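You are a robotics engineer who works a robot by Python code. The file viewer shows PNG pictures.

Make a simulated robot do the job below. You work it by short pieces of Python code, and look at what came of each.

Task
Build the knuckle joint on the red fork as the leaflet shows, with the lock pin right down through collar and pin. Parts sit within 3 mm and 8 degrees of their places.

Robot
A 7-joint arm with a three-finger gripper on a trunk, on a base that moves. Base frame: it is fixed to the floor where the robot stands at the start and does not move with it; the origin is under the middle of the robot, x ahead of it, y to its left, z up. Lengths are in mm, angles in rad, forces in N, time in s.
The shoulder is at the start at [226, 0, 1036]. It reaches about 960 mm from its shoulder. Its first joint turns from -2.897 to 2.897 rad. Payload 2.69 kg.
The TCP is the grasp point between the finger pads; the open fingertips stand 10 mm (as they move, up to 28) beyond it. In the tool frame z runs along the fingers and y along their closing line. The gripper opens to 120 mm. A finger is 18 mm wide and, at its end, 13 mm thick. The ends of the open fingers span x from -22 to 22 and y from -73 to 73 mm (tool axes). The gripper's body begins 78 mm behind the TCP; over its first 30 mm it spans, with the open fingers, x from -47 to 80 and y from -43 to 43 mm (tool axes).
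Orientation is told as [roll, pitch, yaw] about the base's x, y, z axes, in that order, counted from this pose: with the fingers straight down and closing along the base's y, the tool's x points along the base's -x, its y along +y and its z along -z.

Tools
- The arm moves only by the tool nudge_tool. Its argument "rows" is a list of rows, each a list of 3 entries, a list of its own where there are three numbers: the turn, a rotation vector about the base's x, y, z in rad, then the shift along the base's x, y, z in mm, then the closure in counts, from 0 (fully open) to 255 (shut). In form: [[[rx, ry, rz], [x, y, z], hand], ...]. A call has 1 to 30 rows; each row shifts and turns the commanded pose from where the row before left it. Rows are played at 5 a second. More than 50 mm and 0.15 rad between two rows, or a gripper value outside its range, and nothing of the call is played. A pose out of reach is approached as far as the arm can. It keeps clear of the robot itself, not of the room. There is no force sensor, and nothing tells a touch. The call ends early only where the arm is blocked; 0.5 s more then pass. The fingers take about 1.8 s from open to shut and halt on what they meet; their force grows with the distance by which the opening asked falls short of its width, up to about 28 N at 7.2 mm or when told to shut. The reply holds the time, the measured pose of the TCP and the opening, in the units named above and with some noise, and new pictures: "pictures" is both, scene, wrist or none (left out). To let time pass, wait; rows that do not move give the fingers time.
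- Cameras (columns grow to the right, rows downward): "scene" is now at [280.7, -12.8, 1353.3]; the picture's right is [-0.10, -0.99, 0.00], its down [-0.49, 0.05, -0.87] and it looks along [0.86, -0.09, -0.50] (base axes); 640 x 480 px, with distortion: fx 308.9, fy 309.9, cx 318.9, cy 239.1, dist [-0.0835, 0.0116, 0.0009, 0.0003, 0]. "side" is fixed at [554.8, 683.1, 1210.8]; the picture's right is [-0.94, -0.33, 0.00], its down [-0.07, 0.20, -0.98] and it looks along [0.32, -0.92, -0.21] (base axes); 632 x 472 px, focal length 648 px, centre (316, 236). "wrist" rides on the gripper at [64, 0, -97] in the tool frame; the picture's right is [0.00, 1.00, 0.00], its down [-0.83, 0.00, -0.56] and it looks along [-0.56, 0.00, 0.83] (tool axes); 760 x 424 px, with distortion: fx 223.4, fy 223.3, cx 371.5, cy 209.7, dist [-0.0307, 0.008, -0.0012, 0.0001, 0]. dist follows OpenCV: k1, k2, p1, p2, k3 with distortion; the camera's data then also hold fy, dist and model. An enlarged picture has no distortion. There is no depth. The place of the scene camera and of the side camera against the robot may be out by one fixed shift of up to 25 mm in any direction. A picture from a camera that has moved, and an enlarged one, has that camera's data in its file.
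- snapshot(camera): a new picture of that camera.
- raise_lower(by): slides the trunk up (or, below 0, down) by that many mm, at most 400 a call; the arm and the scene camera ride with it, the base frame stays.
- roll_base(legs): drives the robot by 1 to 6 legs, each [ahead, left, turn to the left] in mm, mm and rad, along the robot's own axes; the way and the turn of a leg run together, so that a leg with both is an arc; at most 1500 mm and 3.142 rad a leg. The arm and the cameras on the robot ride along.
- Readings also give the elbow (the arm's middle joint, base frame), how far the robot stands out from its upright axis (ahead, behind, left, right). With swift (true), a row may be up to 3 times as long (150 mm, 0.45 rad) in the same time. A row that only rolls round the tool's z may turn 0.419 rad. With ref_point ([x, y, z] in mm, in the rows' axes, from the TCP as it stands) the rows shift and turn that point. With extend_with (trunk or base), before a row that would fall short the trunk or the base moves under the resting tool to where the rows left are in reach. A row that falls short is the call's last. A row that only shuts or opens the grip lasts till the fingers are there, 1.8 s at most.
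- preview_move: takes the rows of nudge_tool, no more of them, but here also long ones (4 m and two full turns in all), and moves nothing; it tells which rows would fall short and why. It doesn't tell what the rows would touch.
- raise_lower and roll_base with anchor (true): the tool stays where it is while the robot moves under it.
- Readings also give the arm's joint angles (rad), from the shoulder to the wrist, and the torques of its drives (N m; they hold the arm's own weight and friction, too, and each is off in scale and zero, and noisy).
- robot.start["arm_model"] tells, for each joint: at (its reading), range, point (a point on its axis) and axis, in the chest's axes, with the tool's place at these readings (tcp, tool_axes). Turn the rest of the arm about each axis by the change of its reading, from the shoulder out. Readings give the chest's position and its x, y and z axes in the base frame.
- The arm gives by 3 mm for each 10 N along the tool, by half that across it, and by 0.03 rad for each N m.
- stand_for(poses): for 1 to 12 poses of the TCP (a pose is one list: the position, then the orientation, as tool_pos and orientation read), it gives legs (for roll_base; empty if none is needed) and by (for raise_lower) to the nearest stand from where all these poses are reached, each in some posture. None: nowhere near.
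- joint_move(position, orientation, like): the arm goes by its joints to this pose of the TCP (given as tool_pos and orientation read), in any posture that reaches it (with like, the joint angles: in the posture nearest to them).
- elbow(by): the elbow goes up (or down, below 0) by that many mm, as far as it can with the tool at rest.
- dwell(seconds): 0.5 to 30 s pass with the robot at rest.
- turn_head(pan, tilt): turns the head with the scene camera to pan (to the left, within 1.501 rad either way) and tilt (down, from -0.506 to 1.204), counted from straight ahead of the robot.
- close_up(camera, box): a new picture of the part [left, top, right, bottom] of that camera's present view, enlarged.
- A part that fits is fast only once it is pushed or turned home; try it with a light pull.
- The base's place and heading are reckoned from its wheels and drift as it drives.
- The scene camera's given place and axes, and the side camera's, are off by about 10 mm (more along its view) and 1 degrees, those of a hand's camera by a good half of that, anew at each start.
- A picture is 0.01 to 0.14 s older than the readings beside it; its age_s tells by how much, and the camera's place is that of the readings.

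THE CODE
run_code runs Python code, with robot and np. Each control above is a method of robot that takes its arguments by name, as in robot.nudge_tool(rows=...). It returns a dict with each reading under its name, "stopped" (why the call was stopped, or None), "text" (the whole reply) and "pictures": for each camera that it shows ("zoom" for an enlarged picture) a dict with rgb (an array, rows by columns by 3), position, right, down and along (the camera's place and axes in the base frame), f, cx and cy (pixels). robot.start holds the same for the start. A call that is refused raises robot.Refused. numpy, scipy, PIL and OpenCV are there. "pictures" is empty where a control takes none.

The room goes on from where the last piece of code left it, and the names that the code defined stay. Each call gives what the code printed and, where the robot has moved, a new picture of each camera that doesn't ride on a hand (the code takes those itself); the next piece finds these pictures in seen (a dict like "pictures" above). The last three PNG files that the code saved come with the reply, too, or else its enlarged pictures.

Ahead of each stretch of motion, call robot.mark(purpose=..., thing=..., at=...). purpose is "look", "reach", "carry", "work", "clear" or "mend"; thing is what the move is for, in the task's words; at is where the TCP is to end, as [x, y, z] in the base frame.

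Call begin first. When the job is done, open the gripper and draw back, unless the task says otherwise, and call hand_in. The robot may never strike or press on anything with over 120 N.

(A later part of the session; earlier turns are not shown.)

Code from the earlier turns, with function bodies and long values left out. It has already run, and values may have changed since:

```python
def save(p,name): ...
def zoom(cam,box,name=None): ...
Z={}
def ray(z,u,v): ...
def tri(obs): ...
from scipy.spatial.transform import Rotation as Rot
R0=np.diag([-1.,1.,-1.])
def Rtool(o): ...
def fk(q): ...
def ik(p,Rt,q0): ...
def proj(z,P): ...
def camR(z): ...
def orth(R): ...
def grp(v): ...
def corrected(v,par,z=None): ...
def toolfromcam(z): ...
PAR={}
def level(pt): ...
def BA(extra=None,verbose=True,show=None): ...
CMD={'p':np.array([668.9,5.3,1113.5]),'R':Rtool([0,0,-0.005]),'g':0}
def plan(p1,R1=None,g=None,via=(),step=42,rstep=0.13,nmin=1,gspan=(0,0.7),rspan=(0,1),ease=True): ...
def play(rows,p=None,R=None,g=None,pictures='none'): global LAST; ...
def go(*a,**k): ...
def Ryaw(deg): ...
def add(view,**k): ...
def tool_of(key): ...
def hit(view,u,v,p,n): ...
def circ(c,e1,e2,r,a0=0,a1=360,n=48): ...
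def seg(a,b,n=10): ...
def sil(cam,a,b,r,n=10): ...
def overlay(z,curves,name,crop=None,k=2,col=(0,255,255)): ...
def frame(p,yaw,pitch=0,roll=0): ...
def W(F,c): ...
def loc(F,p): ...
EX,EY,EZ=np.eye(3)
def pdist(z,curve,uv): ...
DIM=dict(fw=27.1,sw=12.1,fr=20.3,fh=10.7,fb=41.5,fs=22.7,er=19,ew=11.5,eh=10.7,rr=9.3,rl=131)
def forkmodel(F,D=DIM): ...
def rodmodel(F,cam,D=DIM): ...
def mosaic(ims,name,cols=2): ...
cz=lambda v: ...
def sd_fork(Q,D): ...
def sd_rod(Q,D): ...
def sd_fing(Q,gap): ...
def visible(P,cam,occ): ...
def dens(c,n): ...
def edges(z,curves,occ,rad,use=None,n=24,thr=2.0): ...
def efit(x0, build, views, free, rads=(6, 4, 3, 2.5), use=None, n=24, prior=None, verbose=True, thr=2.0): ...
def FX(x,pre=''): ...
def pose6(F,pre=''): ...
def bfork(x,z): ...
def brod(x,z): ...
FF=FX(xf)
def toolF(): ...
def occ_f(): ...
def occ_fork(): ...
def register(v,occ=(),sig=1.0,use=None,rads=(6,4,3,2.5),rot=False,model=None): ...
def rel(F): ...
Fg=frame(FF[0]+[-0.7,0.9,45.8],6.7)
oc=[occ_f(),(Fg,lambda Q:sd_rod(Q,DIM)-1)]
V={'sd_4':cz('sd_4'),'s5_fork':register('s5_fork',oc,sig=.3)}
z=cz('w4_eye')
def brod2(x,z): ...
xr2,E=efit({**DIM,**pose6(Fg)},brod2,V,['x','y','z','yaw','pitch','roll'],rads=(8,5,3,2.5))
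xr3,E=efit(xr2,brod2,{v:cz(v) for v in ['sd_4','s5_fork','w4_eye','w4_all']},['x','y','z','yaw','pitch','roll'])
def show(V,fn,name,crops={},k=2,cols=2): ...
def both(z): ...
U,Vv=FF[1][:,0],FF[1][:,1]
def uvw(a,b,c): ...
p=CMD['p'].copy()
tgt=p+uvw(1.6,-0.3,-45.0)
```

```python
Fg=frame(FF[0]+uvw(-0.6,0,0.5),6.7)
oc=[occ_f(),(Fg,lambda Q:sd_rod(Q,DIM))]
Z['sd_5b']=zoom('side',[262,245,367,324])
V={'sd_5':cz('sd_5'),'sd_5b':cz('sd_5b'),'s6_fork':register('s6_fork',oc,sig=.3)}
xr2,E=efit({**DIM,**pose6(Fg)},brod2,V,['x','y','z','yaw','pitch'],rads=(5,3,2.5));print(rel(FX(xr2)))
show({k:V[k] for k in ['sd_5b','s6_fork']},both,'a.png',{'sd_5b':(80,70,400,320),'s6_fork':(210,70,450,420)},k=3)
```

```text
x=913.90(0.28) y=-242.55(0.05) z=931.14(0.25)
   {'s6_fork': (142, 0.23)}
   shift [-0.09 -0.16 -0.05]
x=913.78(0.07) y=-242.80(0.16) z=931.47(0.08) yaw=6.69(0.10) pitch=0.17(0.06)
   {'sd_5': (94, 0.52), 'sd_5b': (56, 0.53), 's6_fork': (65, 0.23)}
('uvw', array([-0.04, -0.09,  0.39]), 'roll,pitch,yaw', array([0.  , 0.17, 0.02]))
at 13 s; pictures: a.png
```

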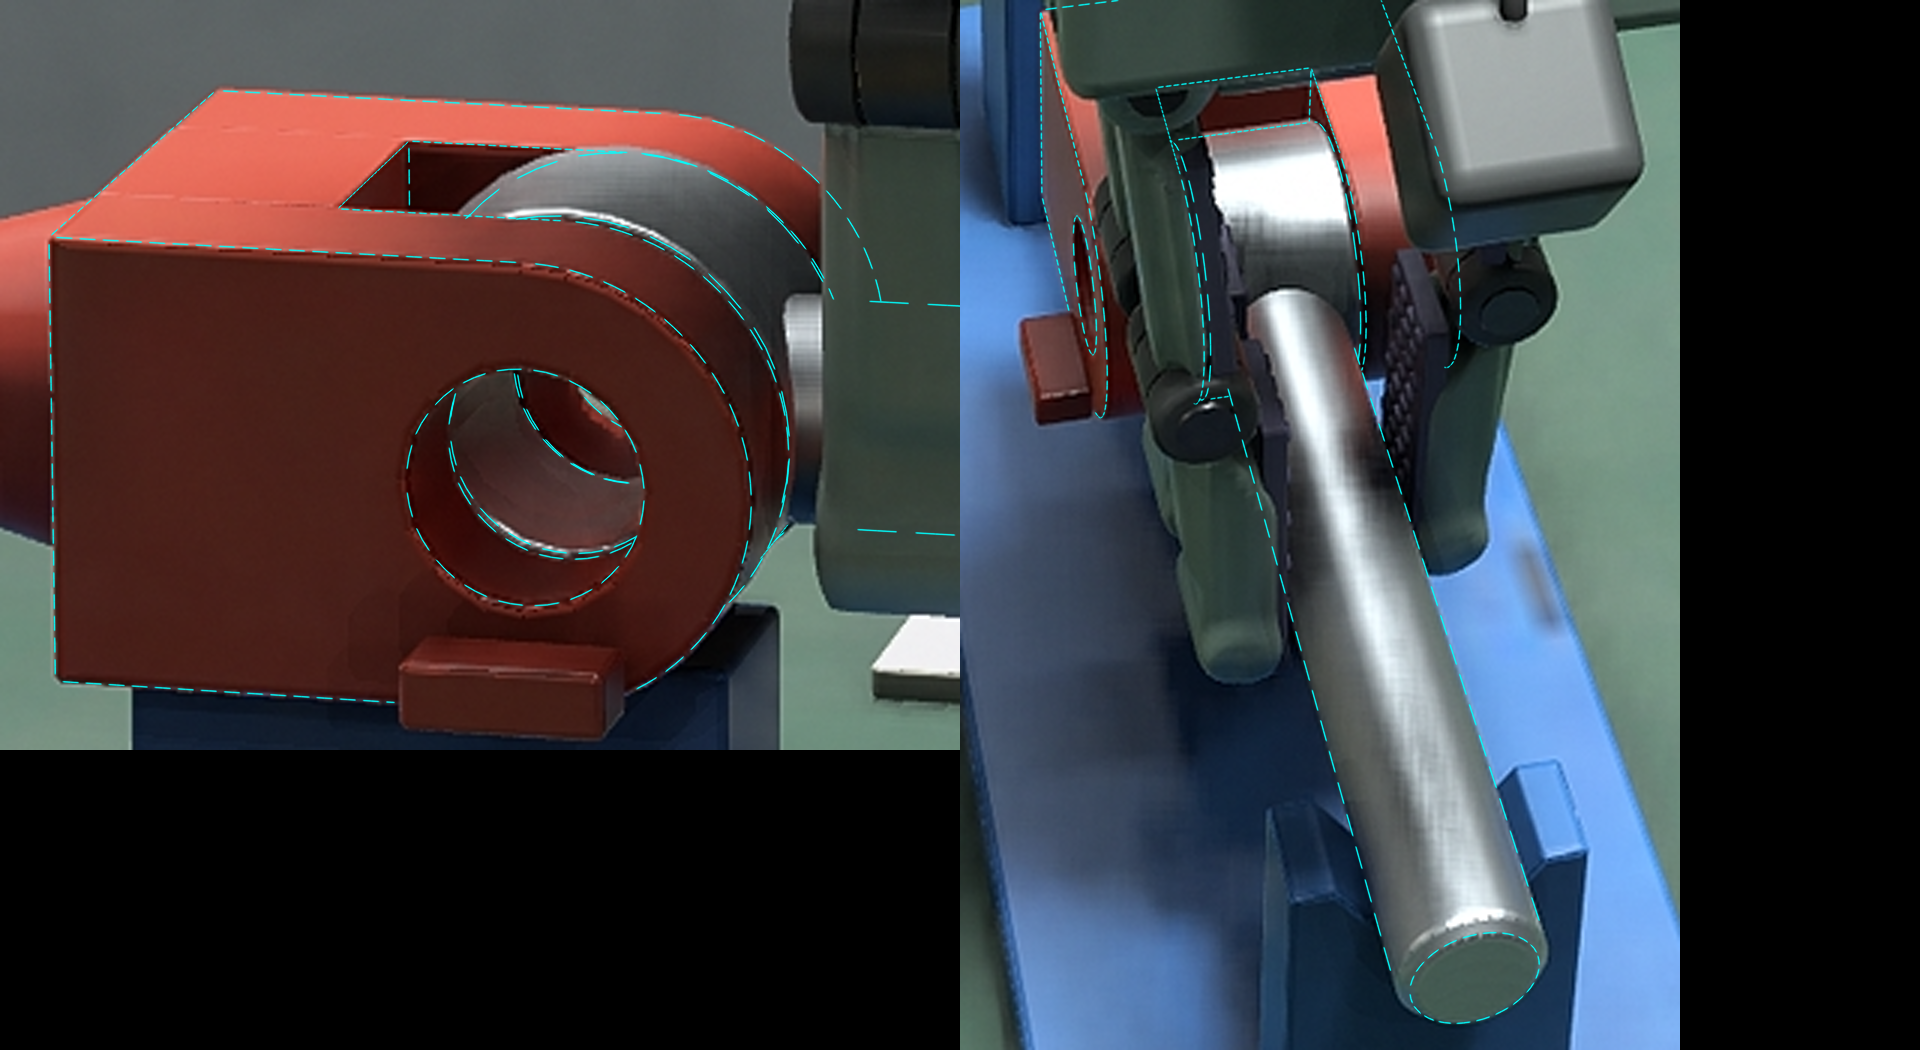

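```python
DIM.update(hr=16.8,hf=12.5,hl=21.1,pr=9.9,pl=77.,pc=2.5,ph=63.7,phr=3.3, cr=18.5,cf=15.,ct=7.9,cb=10.4,chr=3.2, kr=7.3,kl=19.,ks=2.8,kc=1.8)
def flatring(y,r,f,pre):
    a=np.rad2deg(np.arcsin(f/r));w=np.sqrt(r*r-f*f)
    return {pre+'a1':circ([0,y,0],EX,EZ,r,-a,a),pre+'a2':circ([0,y,0],EX,EZ,r,180-a,180+a),pre+'t':seg([-w,y,f],[w,y,f]),pre+'b':seg([-w,y,-f],[w,y,-f])}
def pinmodel(F,cam,D=DIM):
    c=loc(F,cam);o={};o.update(flatring(0,D['hr'],D['hf'],'hi'));o.update(flatring(D['hl'],D['hr'],D['hf'],'ho'));w=np.sqrt(D['hr']**2-D['hf']**2)
    for i,(sx,sz) in enumerate([(1,1),(-1,1),(1,-1),(-1,-1)]): o['he%d'%i]=seg([sx*w,0,sz*D['hf']],[sx*w,D['hl'],sz*D['hf']])
    for i,s in enumerate(sil(c,[0,0,0],[0,D['hl'],0],D['hr'])): o['hs%d'%i]=s
    o['s1'],o['s2']=sil(c,[0,-2,0],[0,-D['pl']+D['pc'],0],D['pr'])
    o['tip']=circ([0,-D['pl'],0],EX,EZ,D['pr']-D['pc']);o['cham']=circ([0,-D['pl']+D['pc'],0],EX,EZ,D['pr'])
    h=circ([0,-D['ph'],0],EX,EY,D['phr']);h[:,2]=np.sqrt(D['pr']**2-h[:,0]**2);o['xhole']=h
    for k in ('hs0','hs1'):
        if abs(o[k][0,2])>D['hf']: o[k]=o[k]*[0.5,1,0.5]
    return {k:W(F,c) for k,c in o.items()}
def sd_pin(Q,D):
    x,y,z=Q[...,0],Q[...,1],Q[...,2];r=np.hypot(x,z)
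    return np.minimum(np.maximum.reduce([r-D['hr'],np.abs(z)-D['hf'],-y,y-D['hl']]),np.maximum.reduce([r-D['pr'],y-1,-D['pl']-y,(r-D['pr']-(y+D['pl']-D['pc']))*0.7]))
def colmodel(F,cam,D=DIM):
    c=loc(F,cam);o={};w=np.sqrt(D['cr']**2-D['cf']**2)
    for nm,y in [('L',D['ct']),('R',-D['ct'])]:
        o.update(flatring(y,D['cr'],D['cf'],nm));o[nm+'bore']=circ([0,y,0],EX,EZ,D['cb'])
    for i,(sx,sz) in enumerate([(1,1),(-1,1),(1,-1),(-1,-1)]): o['e%d'%i]=seg([sx*w,-D['ct'],sz*D['cf']],[sx*w,D['ct'],sz*D['cf']])
    for i,s in enumerate(sil(c,[0,-D['ct'],0],[0,D['ct'],0],D['cr'])): o['s%d'%i]=s if abs(s[0,2])<D['cf'] else s*[0.75,.2,0.75]
    o['xhole']=circ([0,0,D['cf']],EX,EY,D['chr'])
    return {k:W(F,c) for k,c in o.items()}
def sd_col(Q,D):
    x,y,z=Q[...,0],Q[...,1],Q[...,2];r=np.hypot(x,z)
    return np.maximum.reduce([r-D['cr'],np.abs(z)-D['cf'],np.abs(y)-D['ct'],D['cb']-r])
def lockmodel(F,cam,D=DIM,sl=12):
    # origin: underside of the head
    c=loc(F,cam);o={}
    o['h1'],o['h2']=sil(c,[0,0,2],[0,0,D['kl']-3],D['kr']);o['s1'],o['s2']=sil(c,[0,0,-1],[0,0,-sl],D['ks'])
    o['top']=circ([0,0,D['kl']],EX,EY,D['kr']-D['kc']);o['bot']=circ([0,0,0.7],EX,EY,D['kr']-0.3)
    return {k:W(F,c) for k,c in o.items()}
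def sd_lock(Q,D,sl=35):
    x,y,z=Q[...,0],Q[...,1],Q[...,2];r=np.hypot(x,y)
    return np.minimum(np.maximum.reduce([r-D['kr']+0.3,0.7-z,z-D['kl']]),np.maximum.reduce([r-D['ks'],z-1,-sl-z]))
def bpin(x,z): F=FX(x);return pinmodel(F,z['position'],x),[(F,lambda Q:sd_pin(Q,x))]
def bcol(x,z): F=FX(x);return colmodel(F,z['position'],x),[(F,lambda Q:sd_col(Q,x))]
def block(x,z): F=FX(x);return lockmodel(F,z['position'],x),[(F,lambda Q:sd_lock(Q,x))]
VP={v:cz(v) for v in ['sc_pin','sd_pin','s2_pin','w1_pin']}
xp,E=efit({**DIM,**pose6(frame([789.1,-37.45,880.4],6.58))},bpin,VP,['x','y','z','yaw','pitch','roll','hr','hf','hl','pr','pl','pc','ph','phr'],rads=(7,5,3,2.5))
VC={v:cz(v) for v in ['sc_col','sd_col','s2_col','w1_pin']}
xc,E=efit({**DIM,**pose6(frame([799.7,51.4,866.1],98.8))},bcol,VC,['x','y','z','yaw','cr','cf','ct','cb','chr'],rads=(7,5,3,2.5),thr=1.2)
VL={v:cz(v) for v in ['sc_lock','sd_lock','s2_lock','w1_lock']}
xl,E=efit({**DIM,**pose6(frame([913.3,-51.4,892.2],0))},block,VL,['x','y','z','pitch','roll','kr','kl','ks','kc'],rads=(7,5,3,2.5))
def sh(b,x): 
    def fn(z): c,o=b(x,z);return list(c.values()),o
    return fn
show(VP,sh(bpin,xp),'a.png',{'sc_pin':(60,90,600,330),'sd_pin':(230,30,470,270),'s2_pin':(50,90,600,360),'w1_pin':(40,130,440,300)},k=1.7)
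show(VC,sh(bcol,xc),'b.png',{'sc_col':(190,130,440,360),'sd_col':(230,90,400,330),'s2_col':(150,100,490,380),'w1_pin':(560,160,720,300)},k=2.5)
show(VL,sh(block,xl),'c.png',{'sc_lock':(100,90,240,280),'sd_lock':(160,120,310,340),'s2_lock':(70,90,220,280),'w1_lock':(400,200,520,340)},k=3,cols=4)
```

```text
x=789.31(0.03) y=-37.74(0.03) z=879.99(0.03) yaw=6.61(0.04) pitch=-1.05(0.18) roll=-0.29(0.05) hr=16.83(0.02) hf=12.83(0.04) hl=21.77(0.04) pr=10.02(0.02) pl=77.66(0.05) pc=2.76(0.08) ph=63.31(0.06) phr=3.19(0.04)
   {'sc_pin': (340, 0.57), 'sd_pin': (311, 0.58), 's2_pin': (305, 0.63), 'w1_pin': (313, 0.6)}
x=799.77(0.01) y=51.45(0.01) z=865.78(0.02) yaw=99.05(0.06) cr=18.94(0.01) cf=15.46(0.01) ct=8.00(0.01) cb=10.26(0.03) chr=3.07(0.03)
   {'sc_col': (293, 0.25), 'sd_col': (264, 0.24), 's2_col': (286, 0.26), 'w1_pin': (281, 0.76)}
x=913.03(0.03) y=-51.40(0.02) z=892.09(0.07) pitch=1.17(0.16) roll=-0.14(0.11) kr=8.24(0.02) kl=19.24(0.08) ks=2.71(0.03) kc=1.59(0.05)
   {'sc_lock': (122, 0.26), 'sd_lock': (129, 0.44), 's2_lock': (110, 0.36), 'w1_lock': (109, 0.97)}
at 13 s; pictures: a.png, b.png, c.png
```

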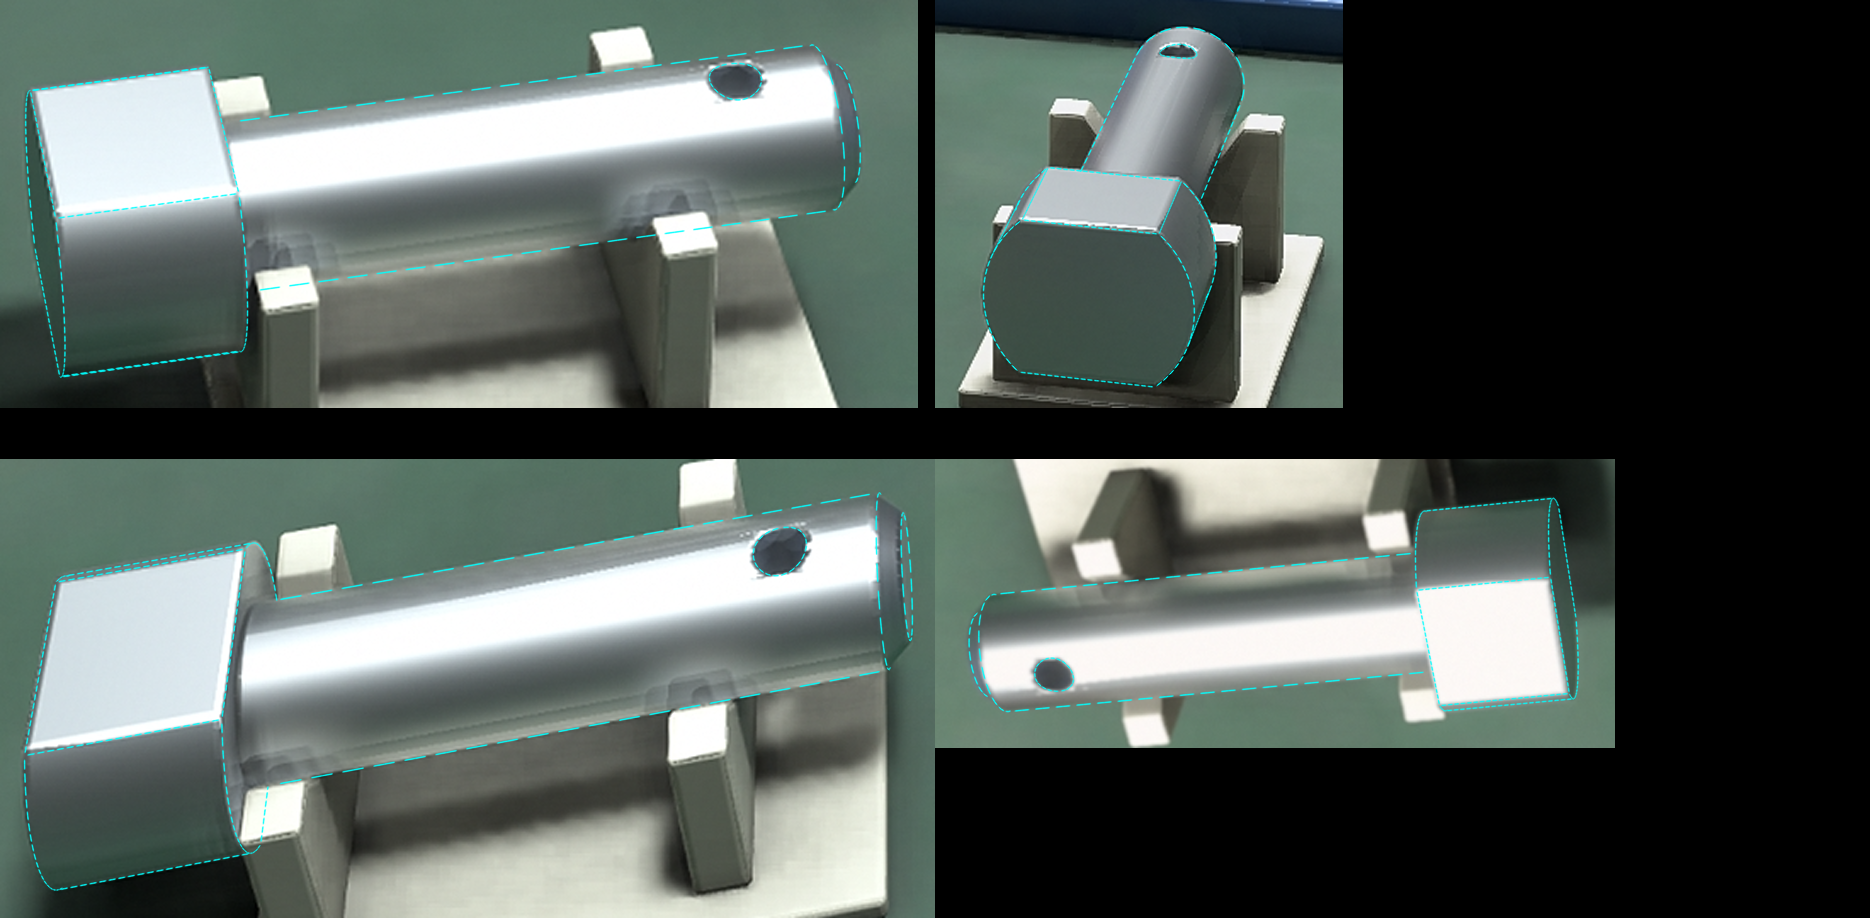

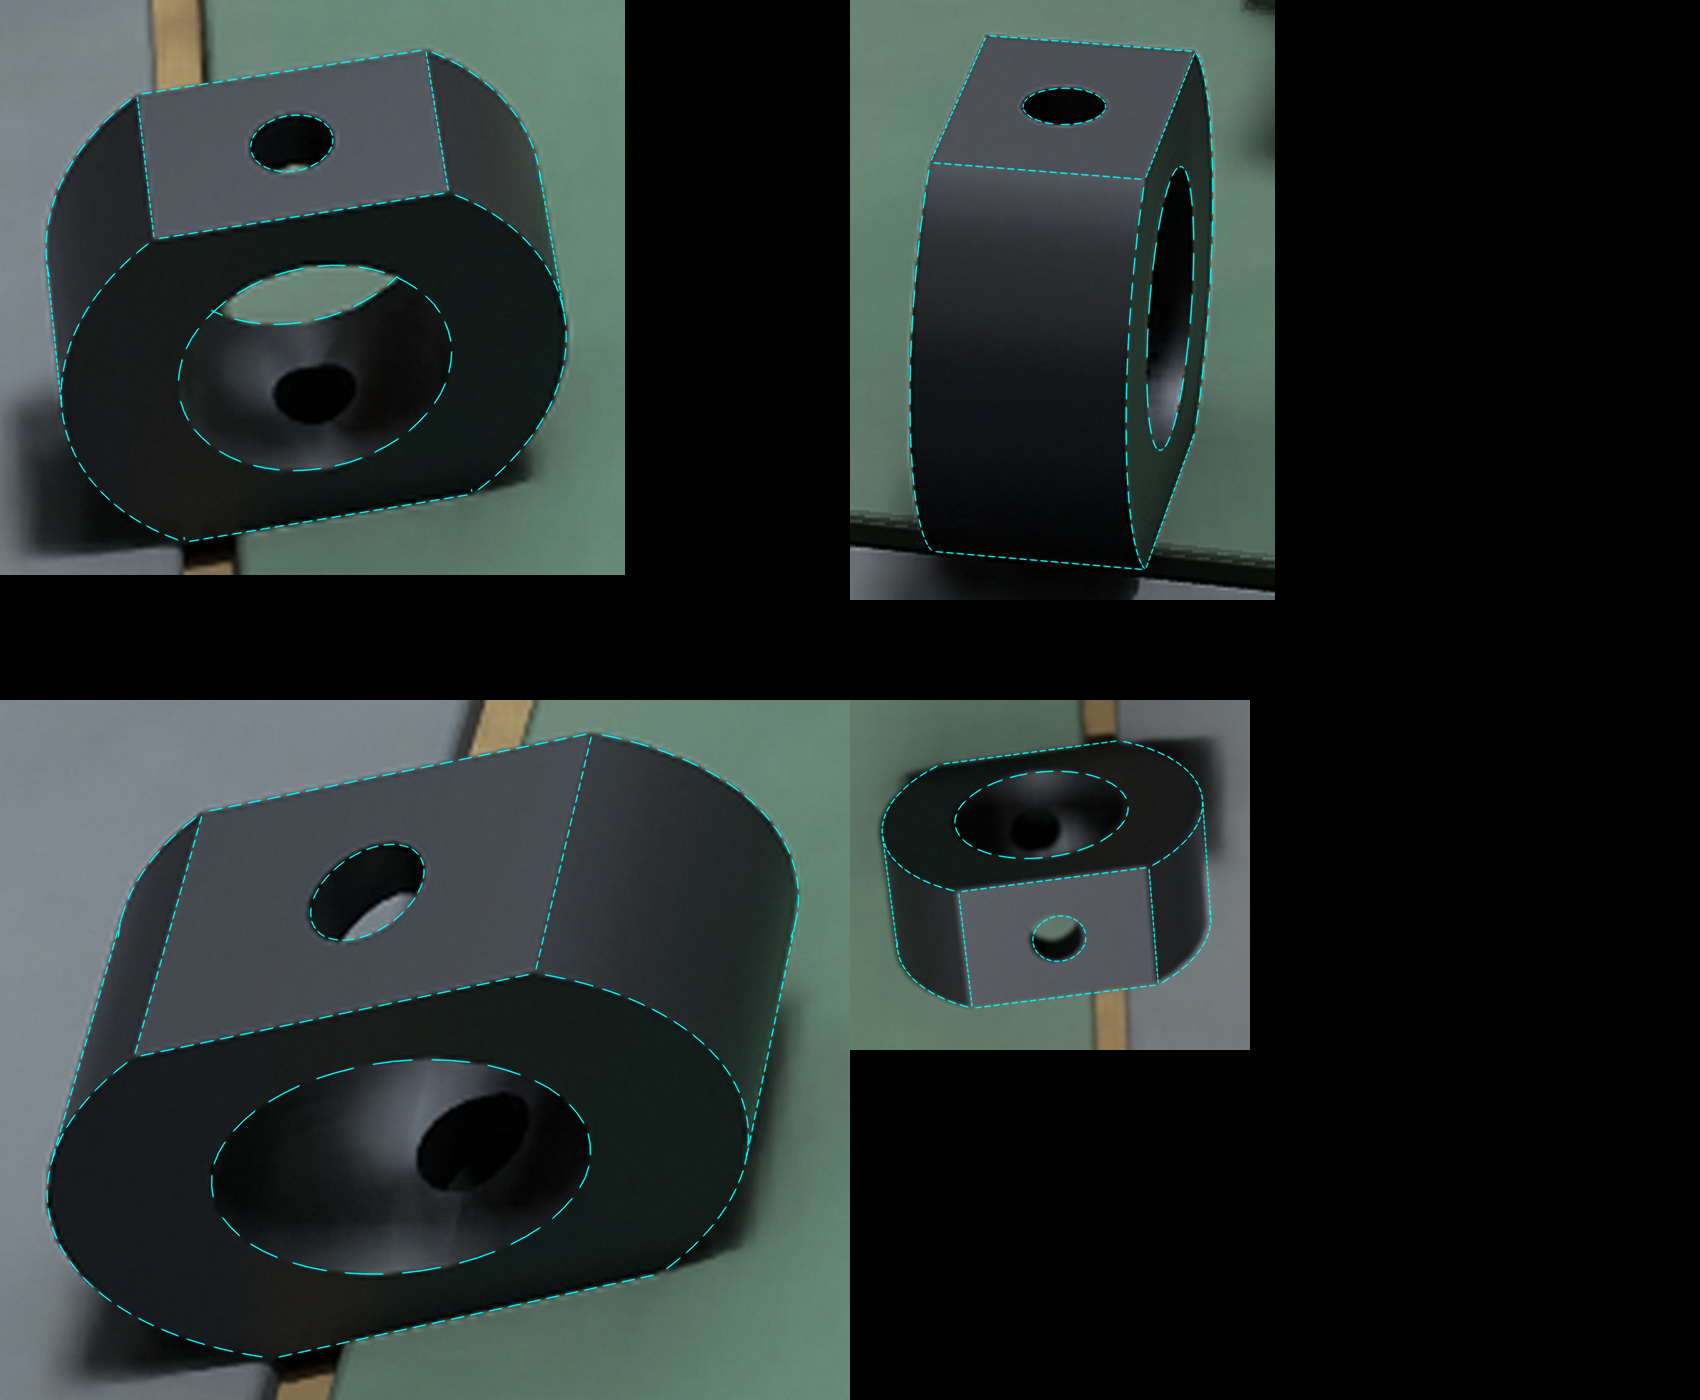

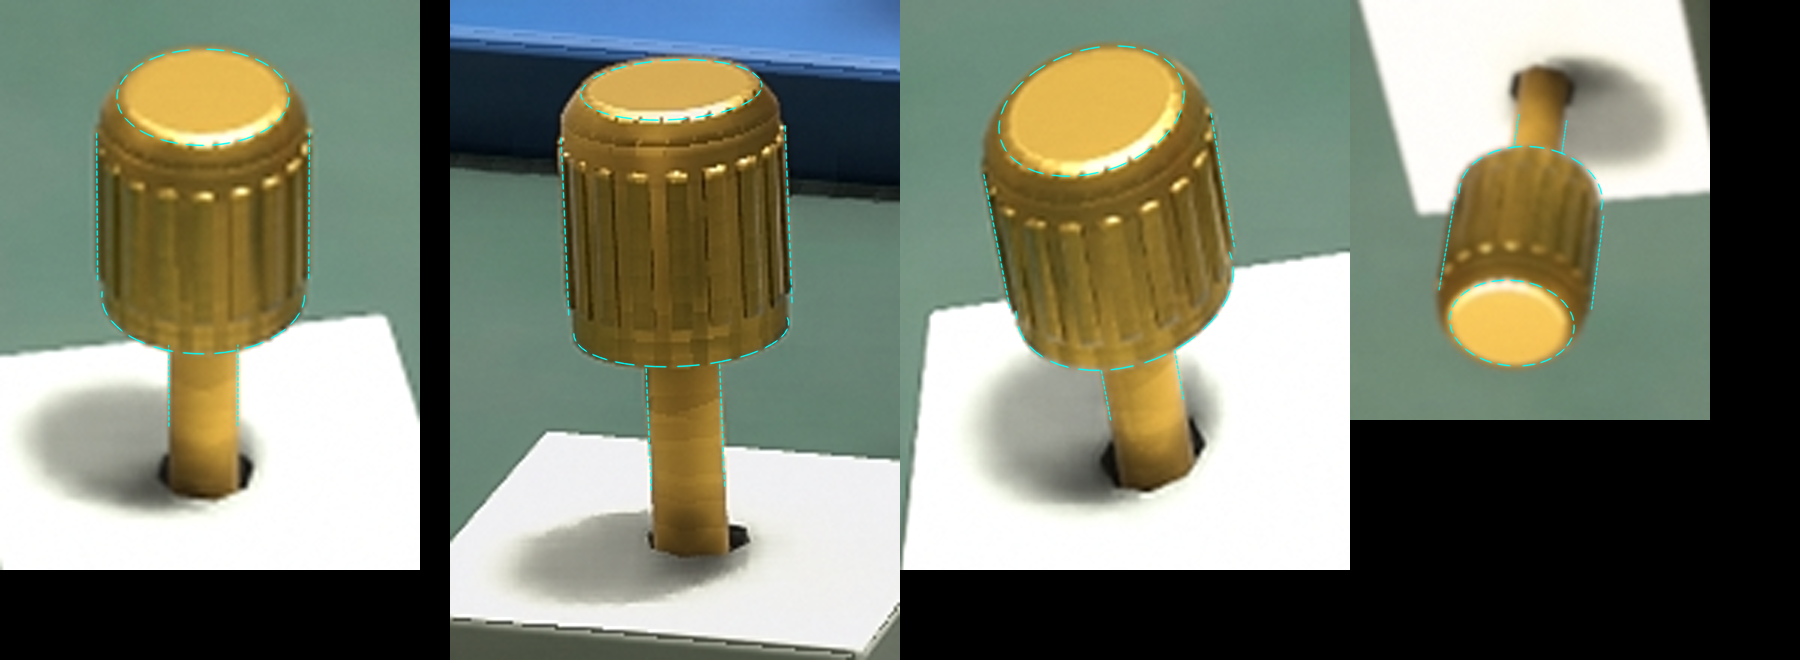

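```python
for k in ['hr','hf','hl','pr','pl','pc','ph','phr']: DIM[k]=xp[k]
for k in ['cr','cf','ct','cb','chr']: DIM[k]=xc[k]
for k in ['kr','kl','ks','kc']: DIM[k]=xl[k]
FP=FX(xp);FC=FX(xc);FL=FX(xl)
robot.mark(purpose='carry',thing='eye rod',at=(CMD['p']+[0,0,-0.6]).tolist())
play([[[0,0,0],[0,0,-0.6],255]])
p=CMD['p'].copy()
robot.mark(purpose='clear',thing='eye rod',at=p.tolist())
play([[[0,0,0],[0,0,0],180]])
tgt=np.array([785.7,-15.2,940.])
robot.mark(purpose='reach',thing='pin',at=tgt.tolist())
r=go(tgt,Ryaw(96.6),g=140,via=[p+[0,0,30],[850,-205,1005],[800,-60,985]],rspan=(0.1,0.97),rstep=0.145,gspan=(0.2,0.7))
Z['w6_pin']=zoom('wrist',[270,0,470,230],'a.png')
Z['s7_fork']=zoom('scene',[275,280,365,395],'b.png')
Z['sd_6']=zoom('side',[262,245,400,330],'c.png')
```

```text
stopped None | rows 1 | cmd [ 864.2 -248.3  948.4] [0.  0.  6.7] | meas [864.9, -247.9, 950.3] [0.11 0.23 6.76] gap 19.6
   q [-0.841, 1.838, 1.372, 1.883, 1.251, 1.676, 1.934] tau [-0.53, 14.92, -12.38, -2.66, -0.03, -0.32, -0.11] chest [314.6, -180.0, 1034.5]
stopped None | rows 1 | cmd [ 864.2 -248.3  948.4] [0.  0.  6.7] | meas [864.9, -247.9, 950.2] [0.11 0.23 6.76] gap 35.2
   q [-0.841, 1.838, 1.372, 1.883, 1.251, 1.676, 1.934] tau [-0.16, 14.54, -10.71, -2.31, -0.02, 0.02, -0.1] chest [314.4, -180.0, 1034.6]
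stopped None | rows 16 | cmd [785.7 -15.2 940. ] [ 0.   0.  96.6] | meas [785.8, -15.7, 940.4] [-6.000e-02 -6.000e-02  9.683e+01] gap 53.6
   q [-1.517, 1.878, 1.36, 2.065, 1.201, 1.602, 0.86] tau [0.18, 12.91, -10.63, -3.1, -0.04, 0.02, 0.01] chest [314.1, -179.2, 1034.2]
at 18 s; pictures: scene, side, a.png, b.png, c.png
```

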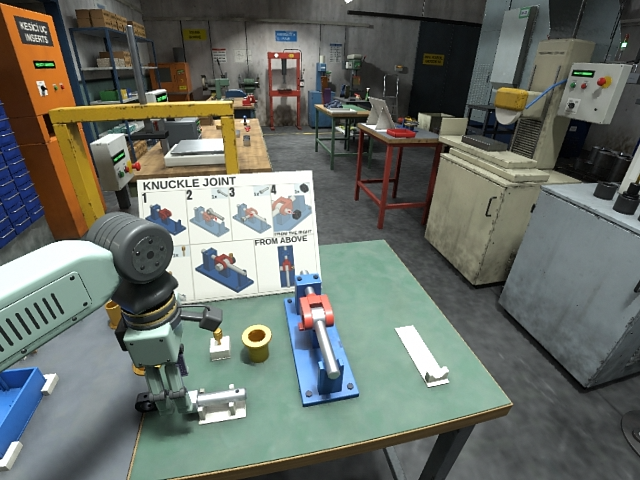

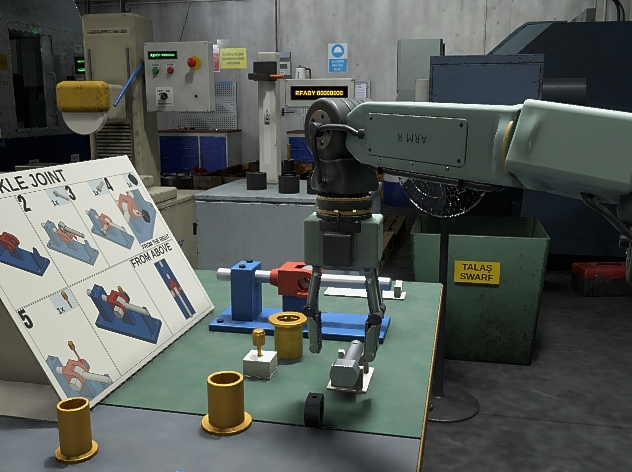

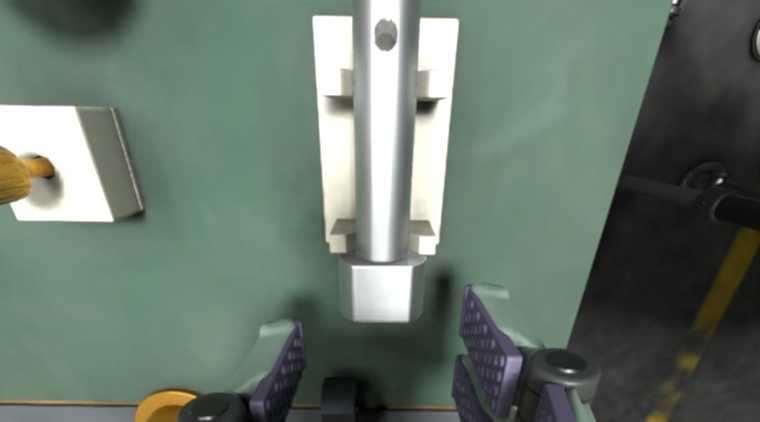

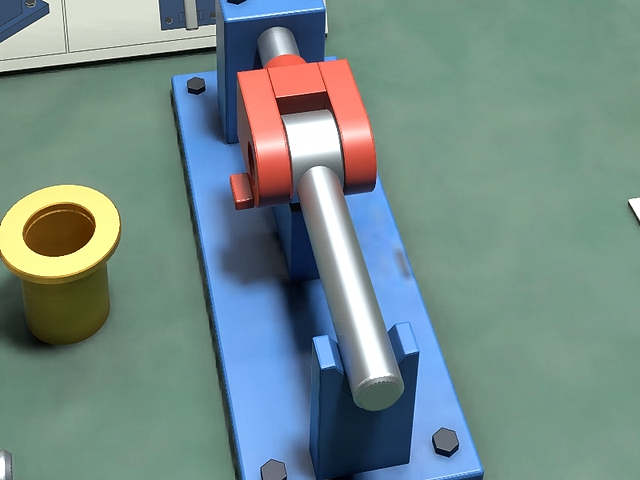

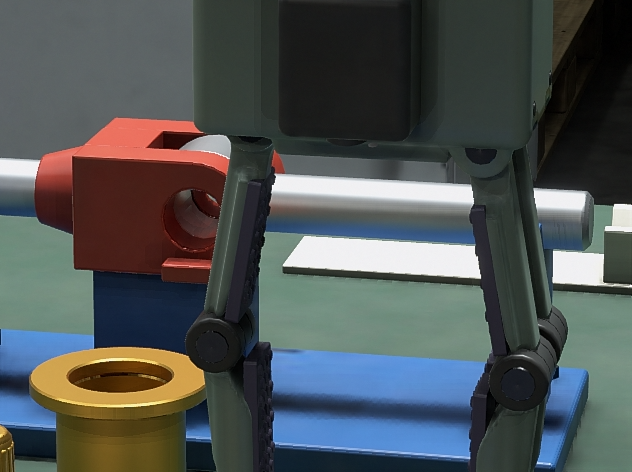

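```python
Fg=frame(FF[0],6.7)
V={'sd_6':cz('sd_6'),'s7_fork':register('s7_fork',[(Fg,lambda Q:sd_rod(Q,DIM))],sig=.3)}
xr2,E=efit({**DIM,**pose6(Fg)},brod2,V,['x','y','z','yaw','pitch'],rads=(4,3,2.5));print(rel(FX(xr2)));FRod=FX(xr2)
Z['w6_pads']=zoom('wrist',[290,100,460,260],'a.png')
Z['sd_6b']=zoom('side',[290,300,400,400],'b.png')
Z['s7_pin']=zoom('scene',[140,350,255,430],'c.png')
xp2,E=efit({**DIM,**pose6(FP)},bpin,{'w6_pin':cz('w6_pin'),'w6_pads':cz('w6_pads')},['x','y','z','yaw','pitch'],rads=(6,4,3,2.5))
T=toolfromcam(Z['w6_pin']);print(T[0],np.rad2deg(Rot.from_matrix(T[1]@R0.T).as_euler('xyz')));print('pin in tool',loc(T,FX(xp2)[0]),loc(T,FP[0]))
```

```text
x=913.88(0.23) y=-242.54(0.04) z=931.05(0.20)
   {'s7_fork': (288, 0.25)}
   shift [-0.07 -0.16  0.03]
x=914.10(0.07) y=-242.65(0.11) z=931.04(0.09) yaw=6.50(0.08) pitch=-0.16(0.07)
   {'sd_6': (100, 0.5), 's7_fork': (124, 0.26)}
('uvw', array([ 0.29,  0.02, -0.04]), 'roll,pitch,yaw', array([ 0.  , -0.16, -0.17]))
x=788.59(0.03) y=-36.96(0.06) z=881.58(0.15) yaw=6.44(0.06) pitch=0.37(0.21)
   {'w6_pin': (272, 0.47), 'w6_pads': (215, 0.48)}
[786.09952665 -15.04475974 939.66832744] [1.81457051e-02 2.07980992e-01 9.71027825e+01]
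pin in tool [21.84752496  0.22268541 58.17133485] [22.70125173 -0.3993512  59.75954522]
at 18 s; pictures: a.png, b.png, c.png
```

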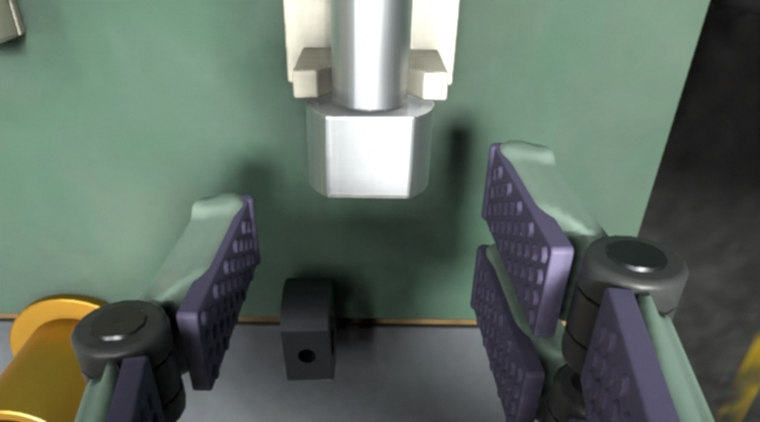

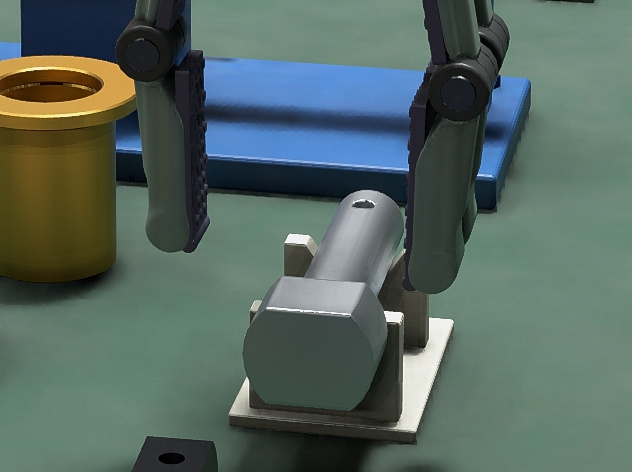

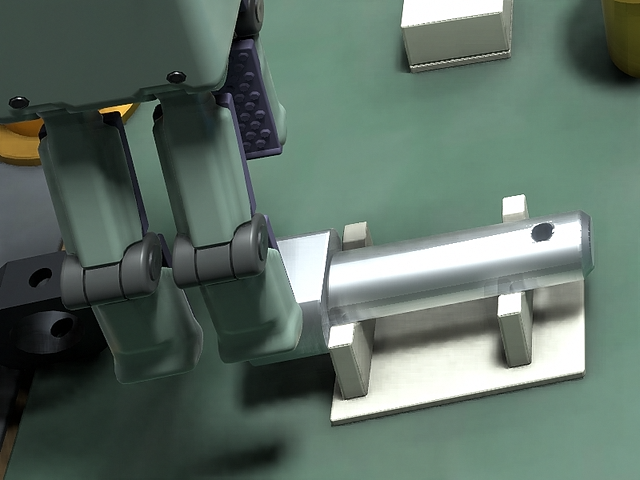

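```python
for nm,o in {'post head-side outer':[('w6_pads',447,98),('sd_6b',403,324),('s7_pin',332,351)],'post far outer':[('w6_pads',449,73),('s7_pin',352,346)],'head corner':[('w6_pads',415,116),('sd_6b',365,282)]}.items():
    p_,e=tri([(cz(a),u,v) for a,u,v in o]);print(nm,loc(FP,p_).round(1),e)
# finger tips in the fixed cameras against the tool reading
def fingmodel(F,gap,zt=27.3):
    h=gap/2;o=[]
    for x0,x1,y in [(4,22,h),(-22,-4,h),(-9,9,-h)]:
        o+= [seg([x0,y,zt],[x1,y,zt]),seg([x0,y,zt],[x0,y,-23]),seg([x1,y,zt],[x1,y,-23])]
    return [W(F,c) for c in o]
T=toolF();T2=toolfromcam(Z['w6_pin']);Tm=((T[0]+T2[0])/2,orth(T[1]+T2[1]))
z=cz('s7_pin');z['position']=z['position']+[-0.07,-0.16,0.03]
mosaic([overlay(cz('sd_6b'),fingmodel(Tm,54),None,(130,20,500,310),2.5),overlay(z,fingmodel(Tm,54)+list(pinmodel(FP,z['position']).values()),None,(80,60,400,400),2.5),overlay(corrected('w6_pads',PAR),fingmodel(T2,54),None,(170,90,600,422),2)],'a.png')
```

```text
post head-side outer [-20.8  -1.5   2.3] [1.2, 0.1, 1.2]
post far outer [-20.8  -7.5   2.7] [0.8, 0.8]
head corner [-11.2   0.9  13.9] [0.4, 0.4]
at 18 s; pictures: a.png
```

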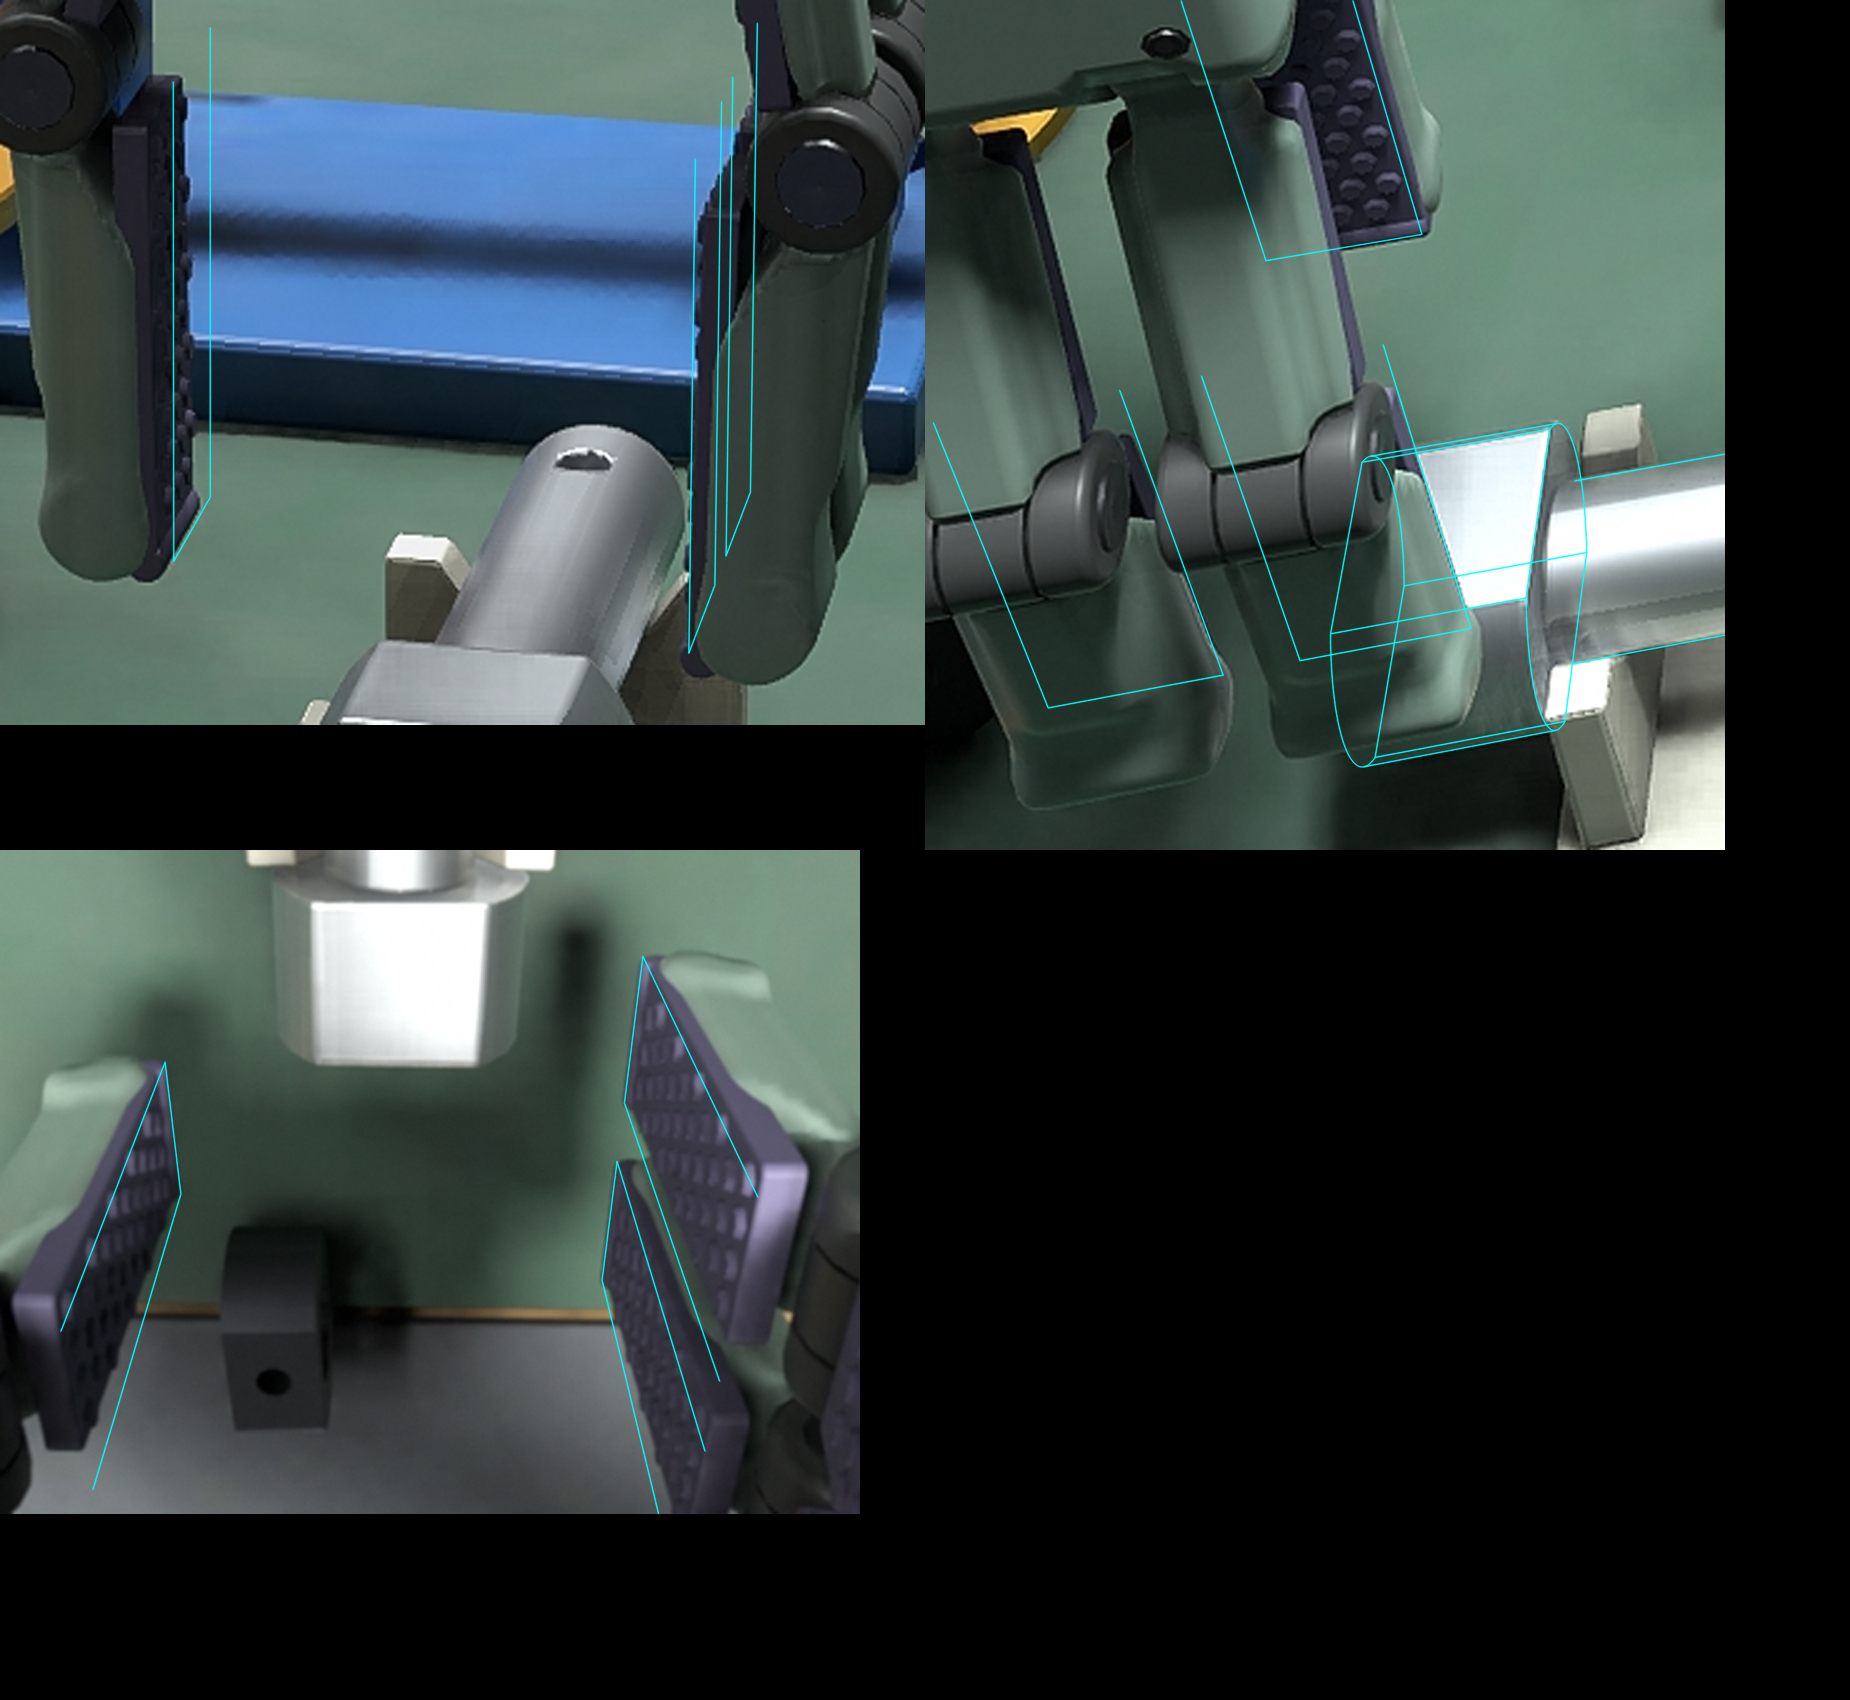

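```python
tgt=CMD['p']+uvw(0.2,0.5,-40.5)
robot.mark(purpose='reach',thing='pin',at=tgt.tolist())
r=play(plan(tgt,Ryaw(96.25),g=160,step=14)[0]+[[[0,0,0],[0,0,0],255]])
Z['w7_pin']=zoom('wrist',[270,0,470,230],'a.png')
Z['sd_7']=zoom('side',[295,320,400,400],'b.png')
Z['s8_pin']=zoom('scene',[150,360,255,440],'c.png')
```

```text
stopped None | rows 5 | cmd [785.8 -14.7 899.5] [ 0.    0.   96.25] | meas [784.9, -14.0, 899.5] [ 0.   0.  96.2] gap 33.5
   q [-1.513, 1.833, 1.436, 2.101, 1.278, 1.55, 0.852] tau [0.01, 12.94, -10.42, -2.52, -0.05, -0.02, -0.1] chest [314.1, -179.2, 1034.2]
at 20 s; pictures: scene, side, a.png, b.png, c.png
```

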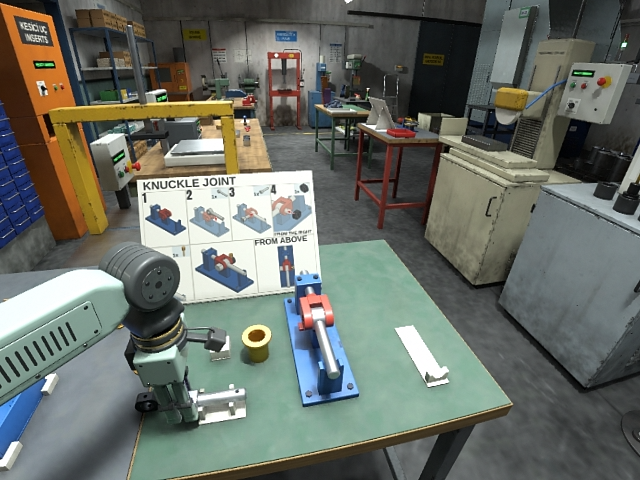

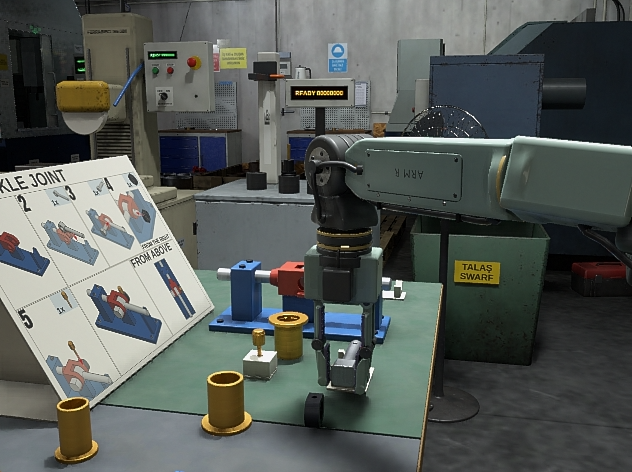

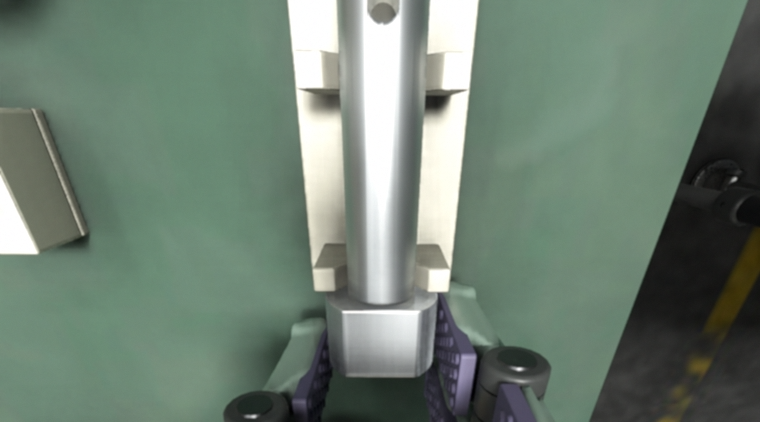

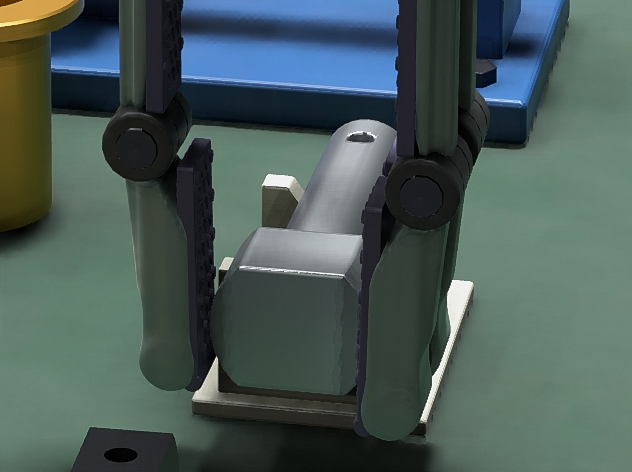

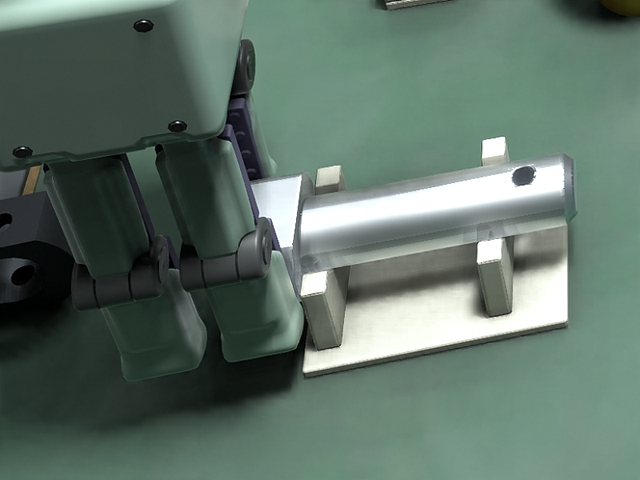

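```python
T7=toolfromcam(Z['w7_pin'])
xp7,E=efit({**DIM,**pose6(FP)},bpin,{'w7_pin':cz('w7_pin')},['x','y','z','yaw','pitch'],rads=(6,4,3,2.5));print('pin in tool',loc(T7,FX(xp7)[0]))
p=CMD['p'].copy();tgt=np.array([822.,-45.,958.])
robot.mark(purpose='carry',thing='pin',at=tgt.tolist())
r=go(tgt,Ryaw(96.4),via=[p+[0,0,18],[800,-26,947]],step=22)
Z['w8_pin']=zoom('wrist',[270,0,470,230],'a.png')
Z['sd_8']=zoom('side',[265,260,380,360],'b.png')
Z['s9_pin']=zoom('scene',[160,300,280,400],'c.png')
```

```text
x=789.35(0.05) y=-38.50(0.07) z=880.23(0.14) yaw=6.36(0.07) pitch=1.30(0.37)
   {'w7_pin': (251, 0.78)}
pin in tool [ 2.19260553e+01 -1.93931138e-02  1.90345583e+01]
stopped None | rows 5 | cmd [822. -45. 958.] [ 0.   0.  96.4] | meas [823.8, -45.7, 958.4] [ 6.000e-02 -1.700e-01  9.631e+01] gap 33.5
   q [-1.372, 1.916, 1.367, 1.963, 1.176, 1.621, 0.82] tau [0.4, 13.53, -11.5, -3.62, -0.06, -0.08, -0.12] chest [314.3, -179.2, 1034.1]
at 22 s; pictures: scene, side, a.png, b.png, c.png
```

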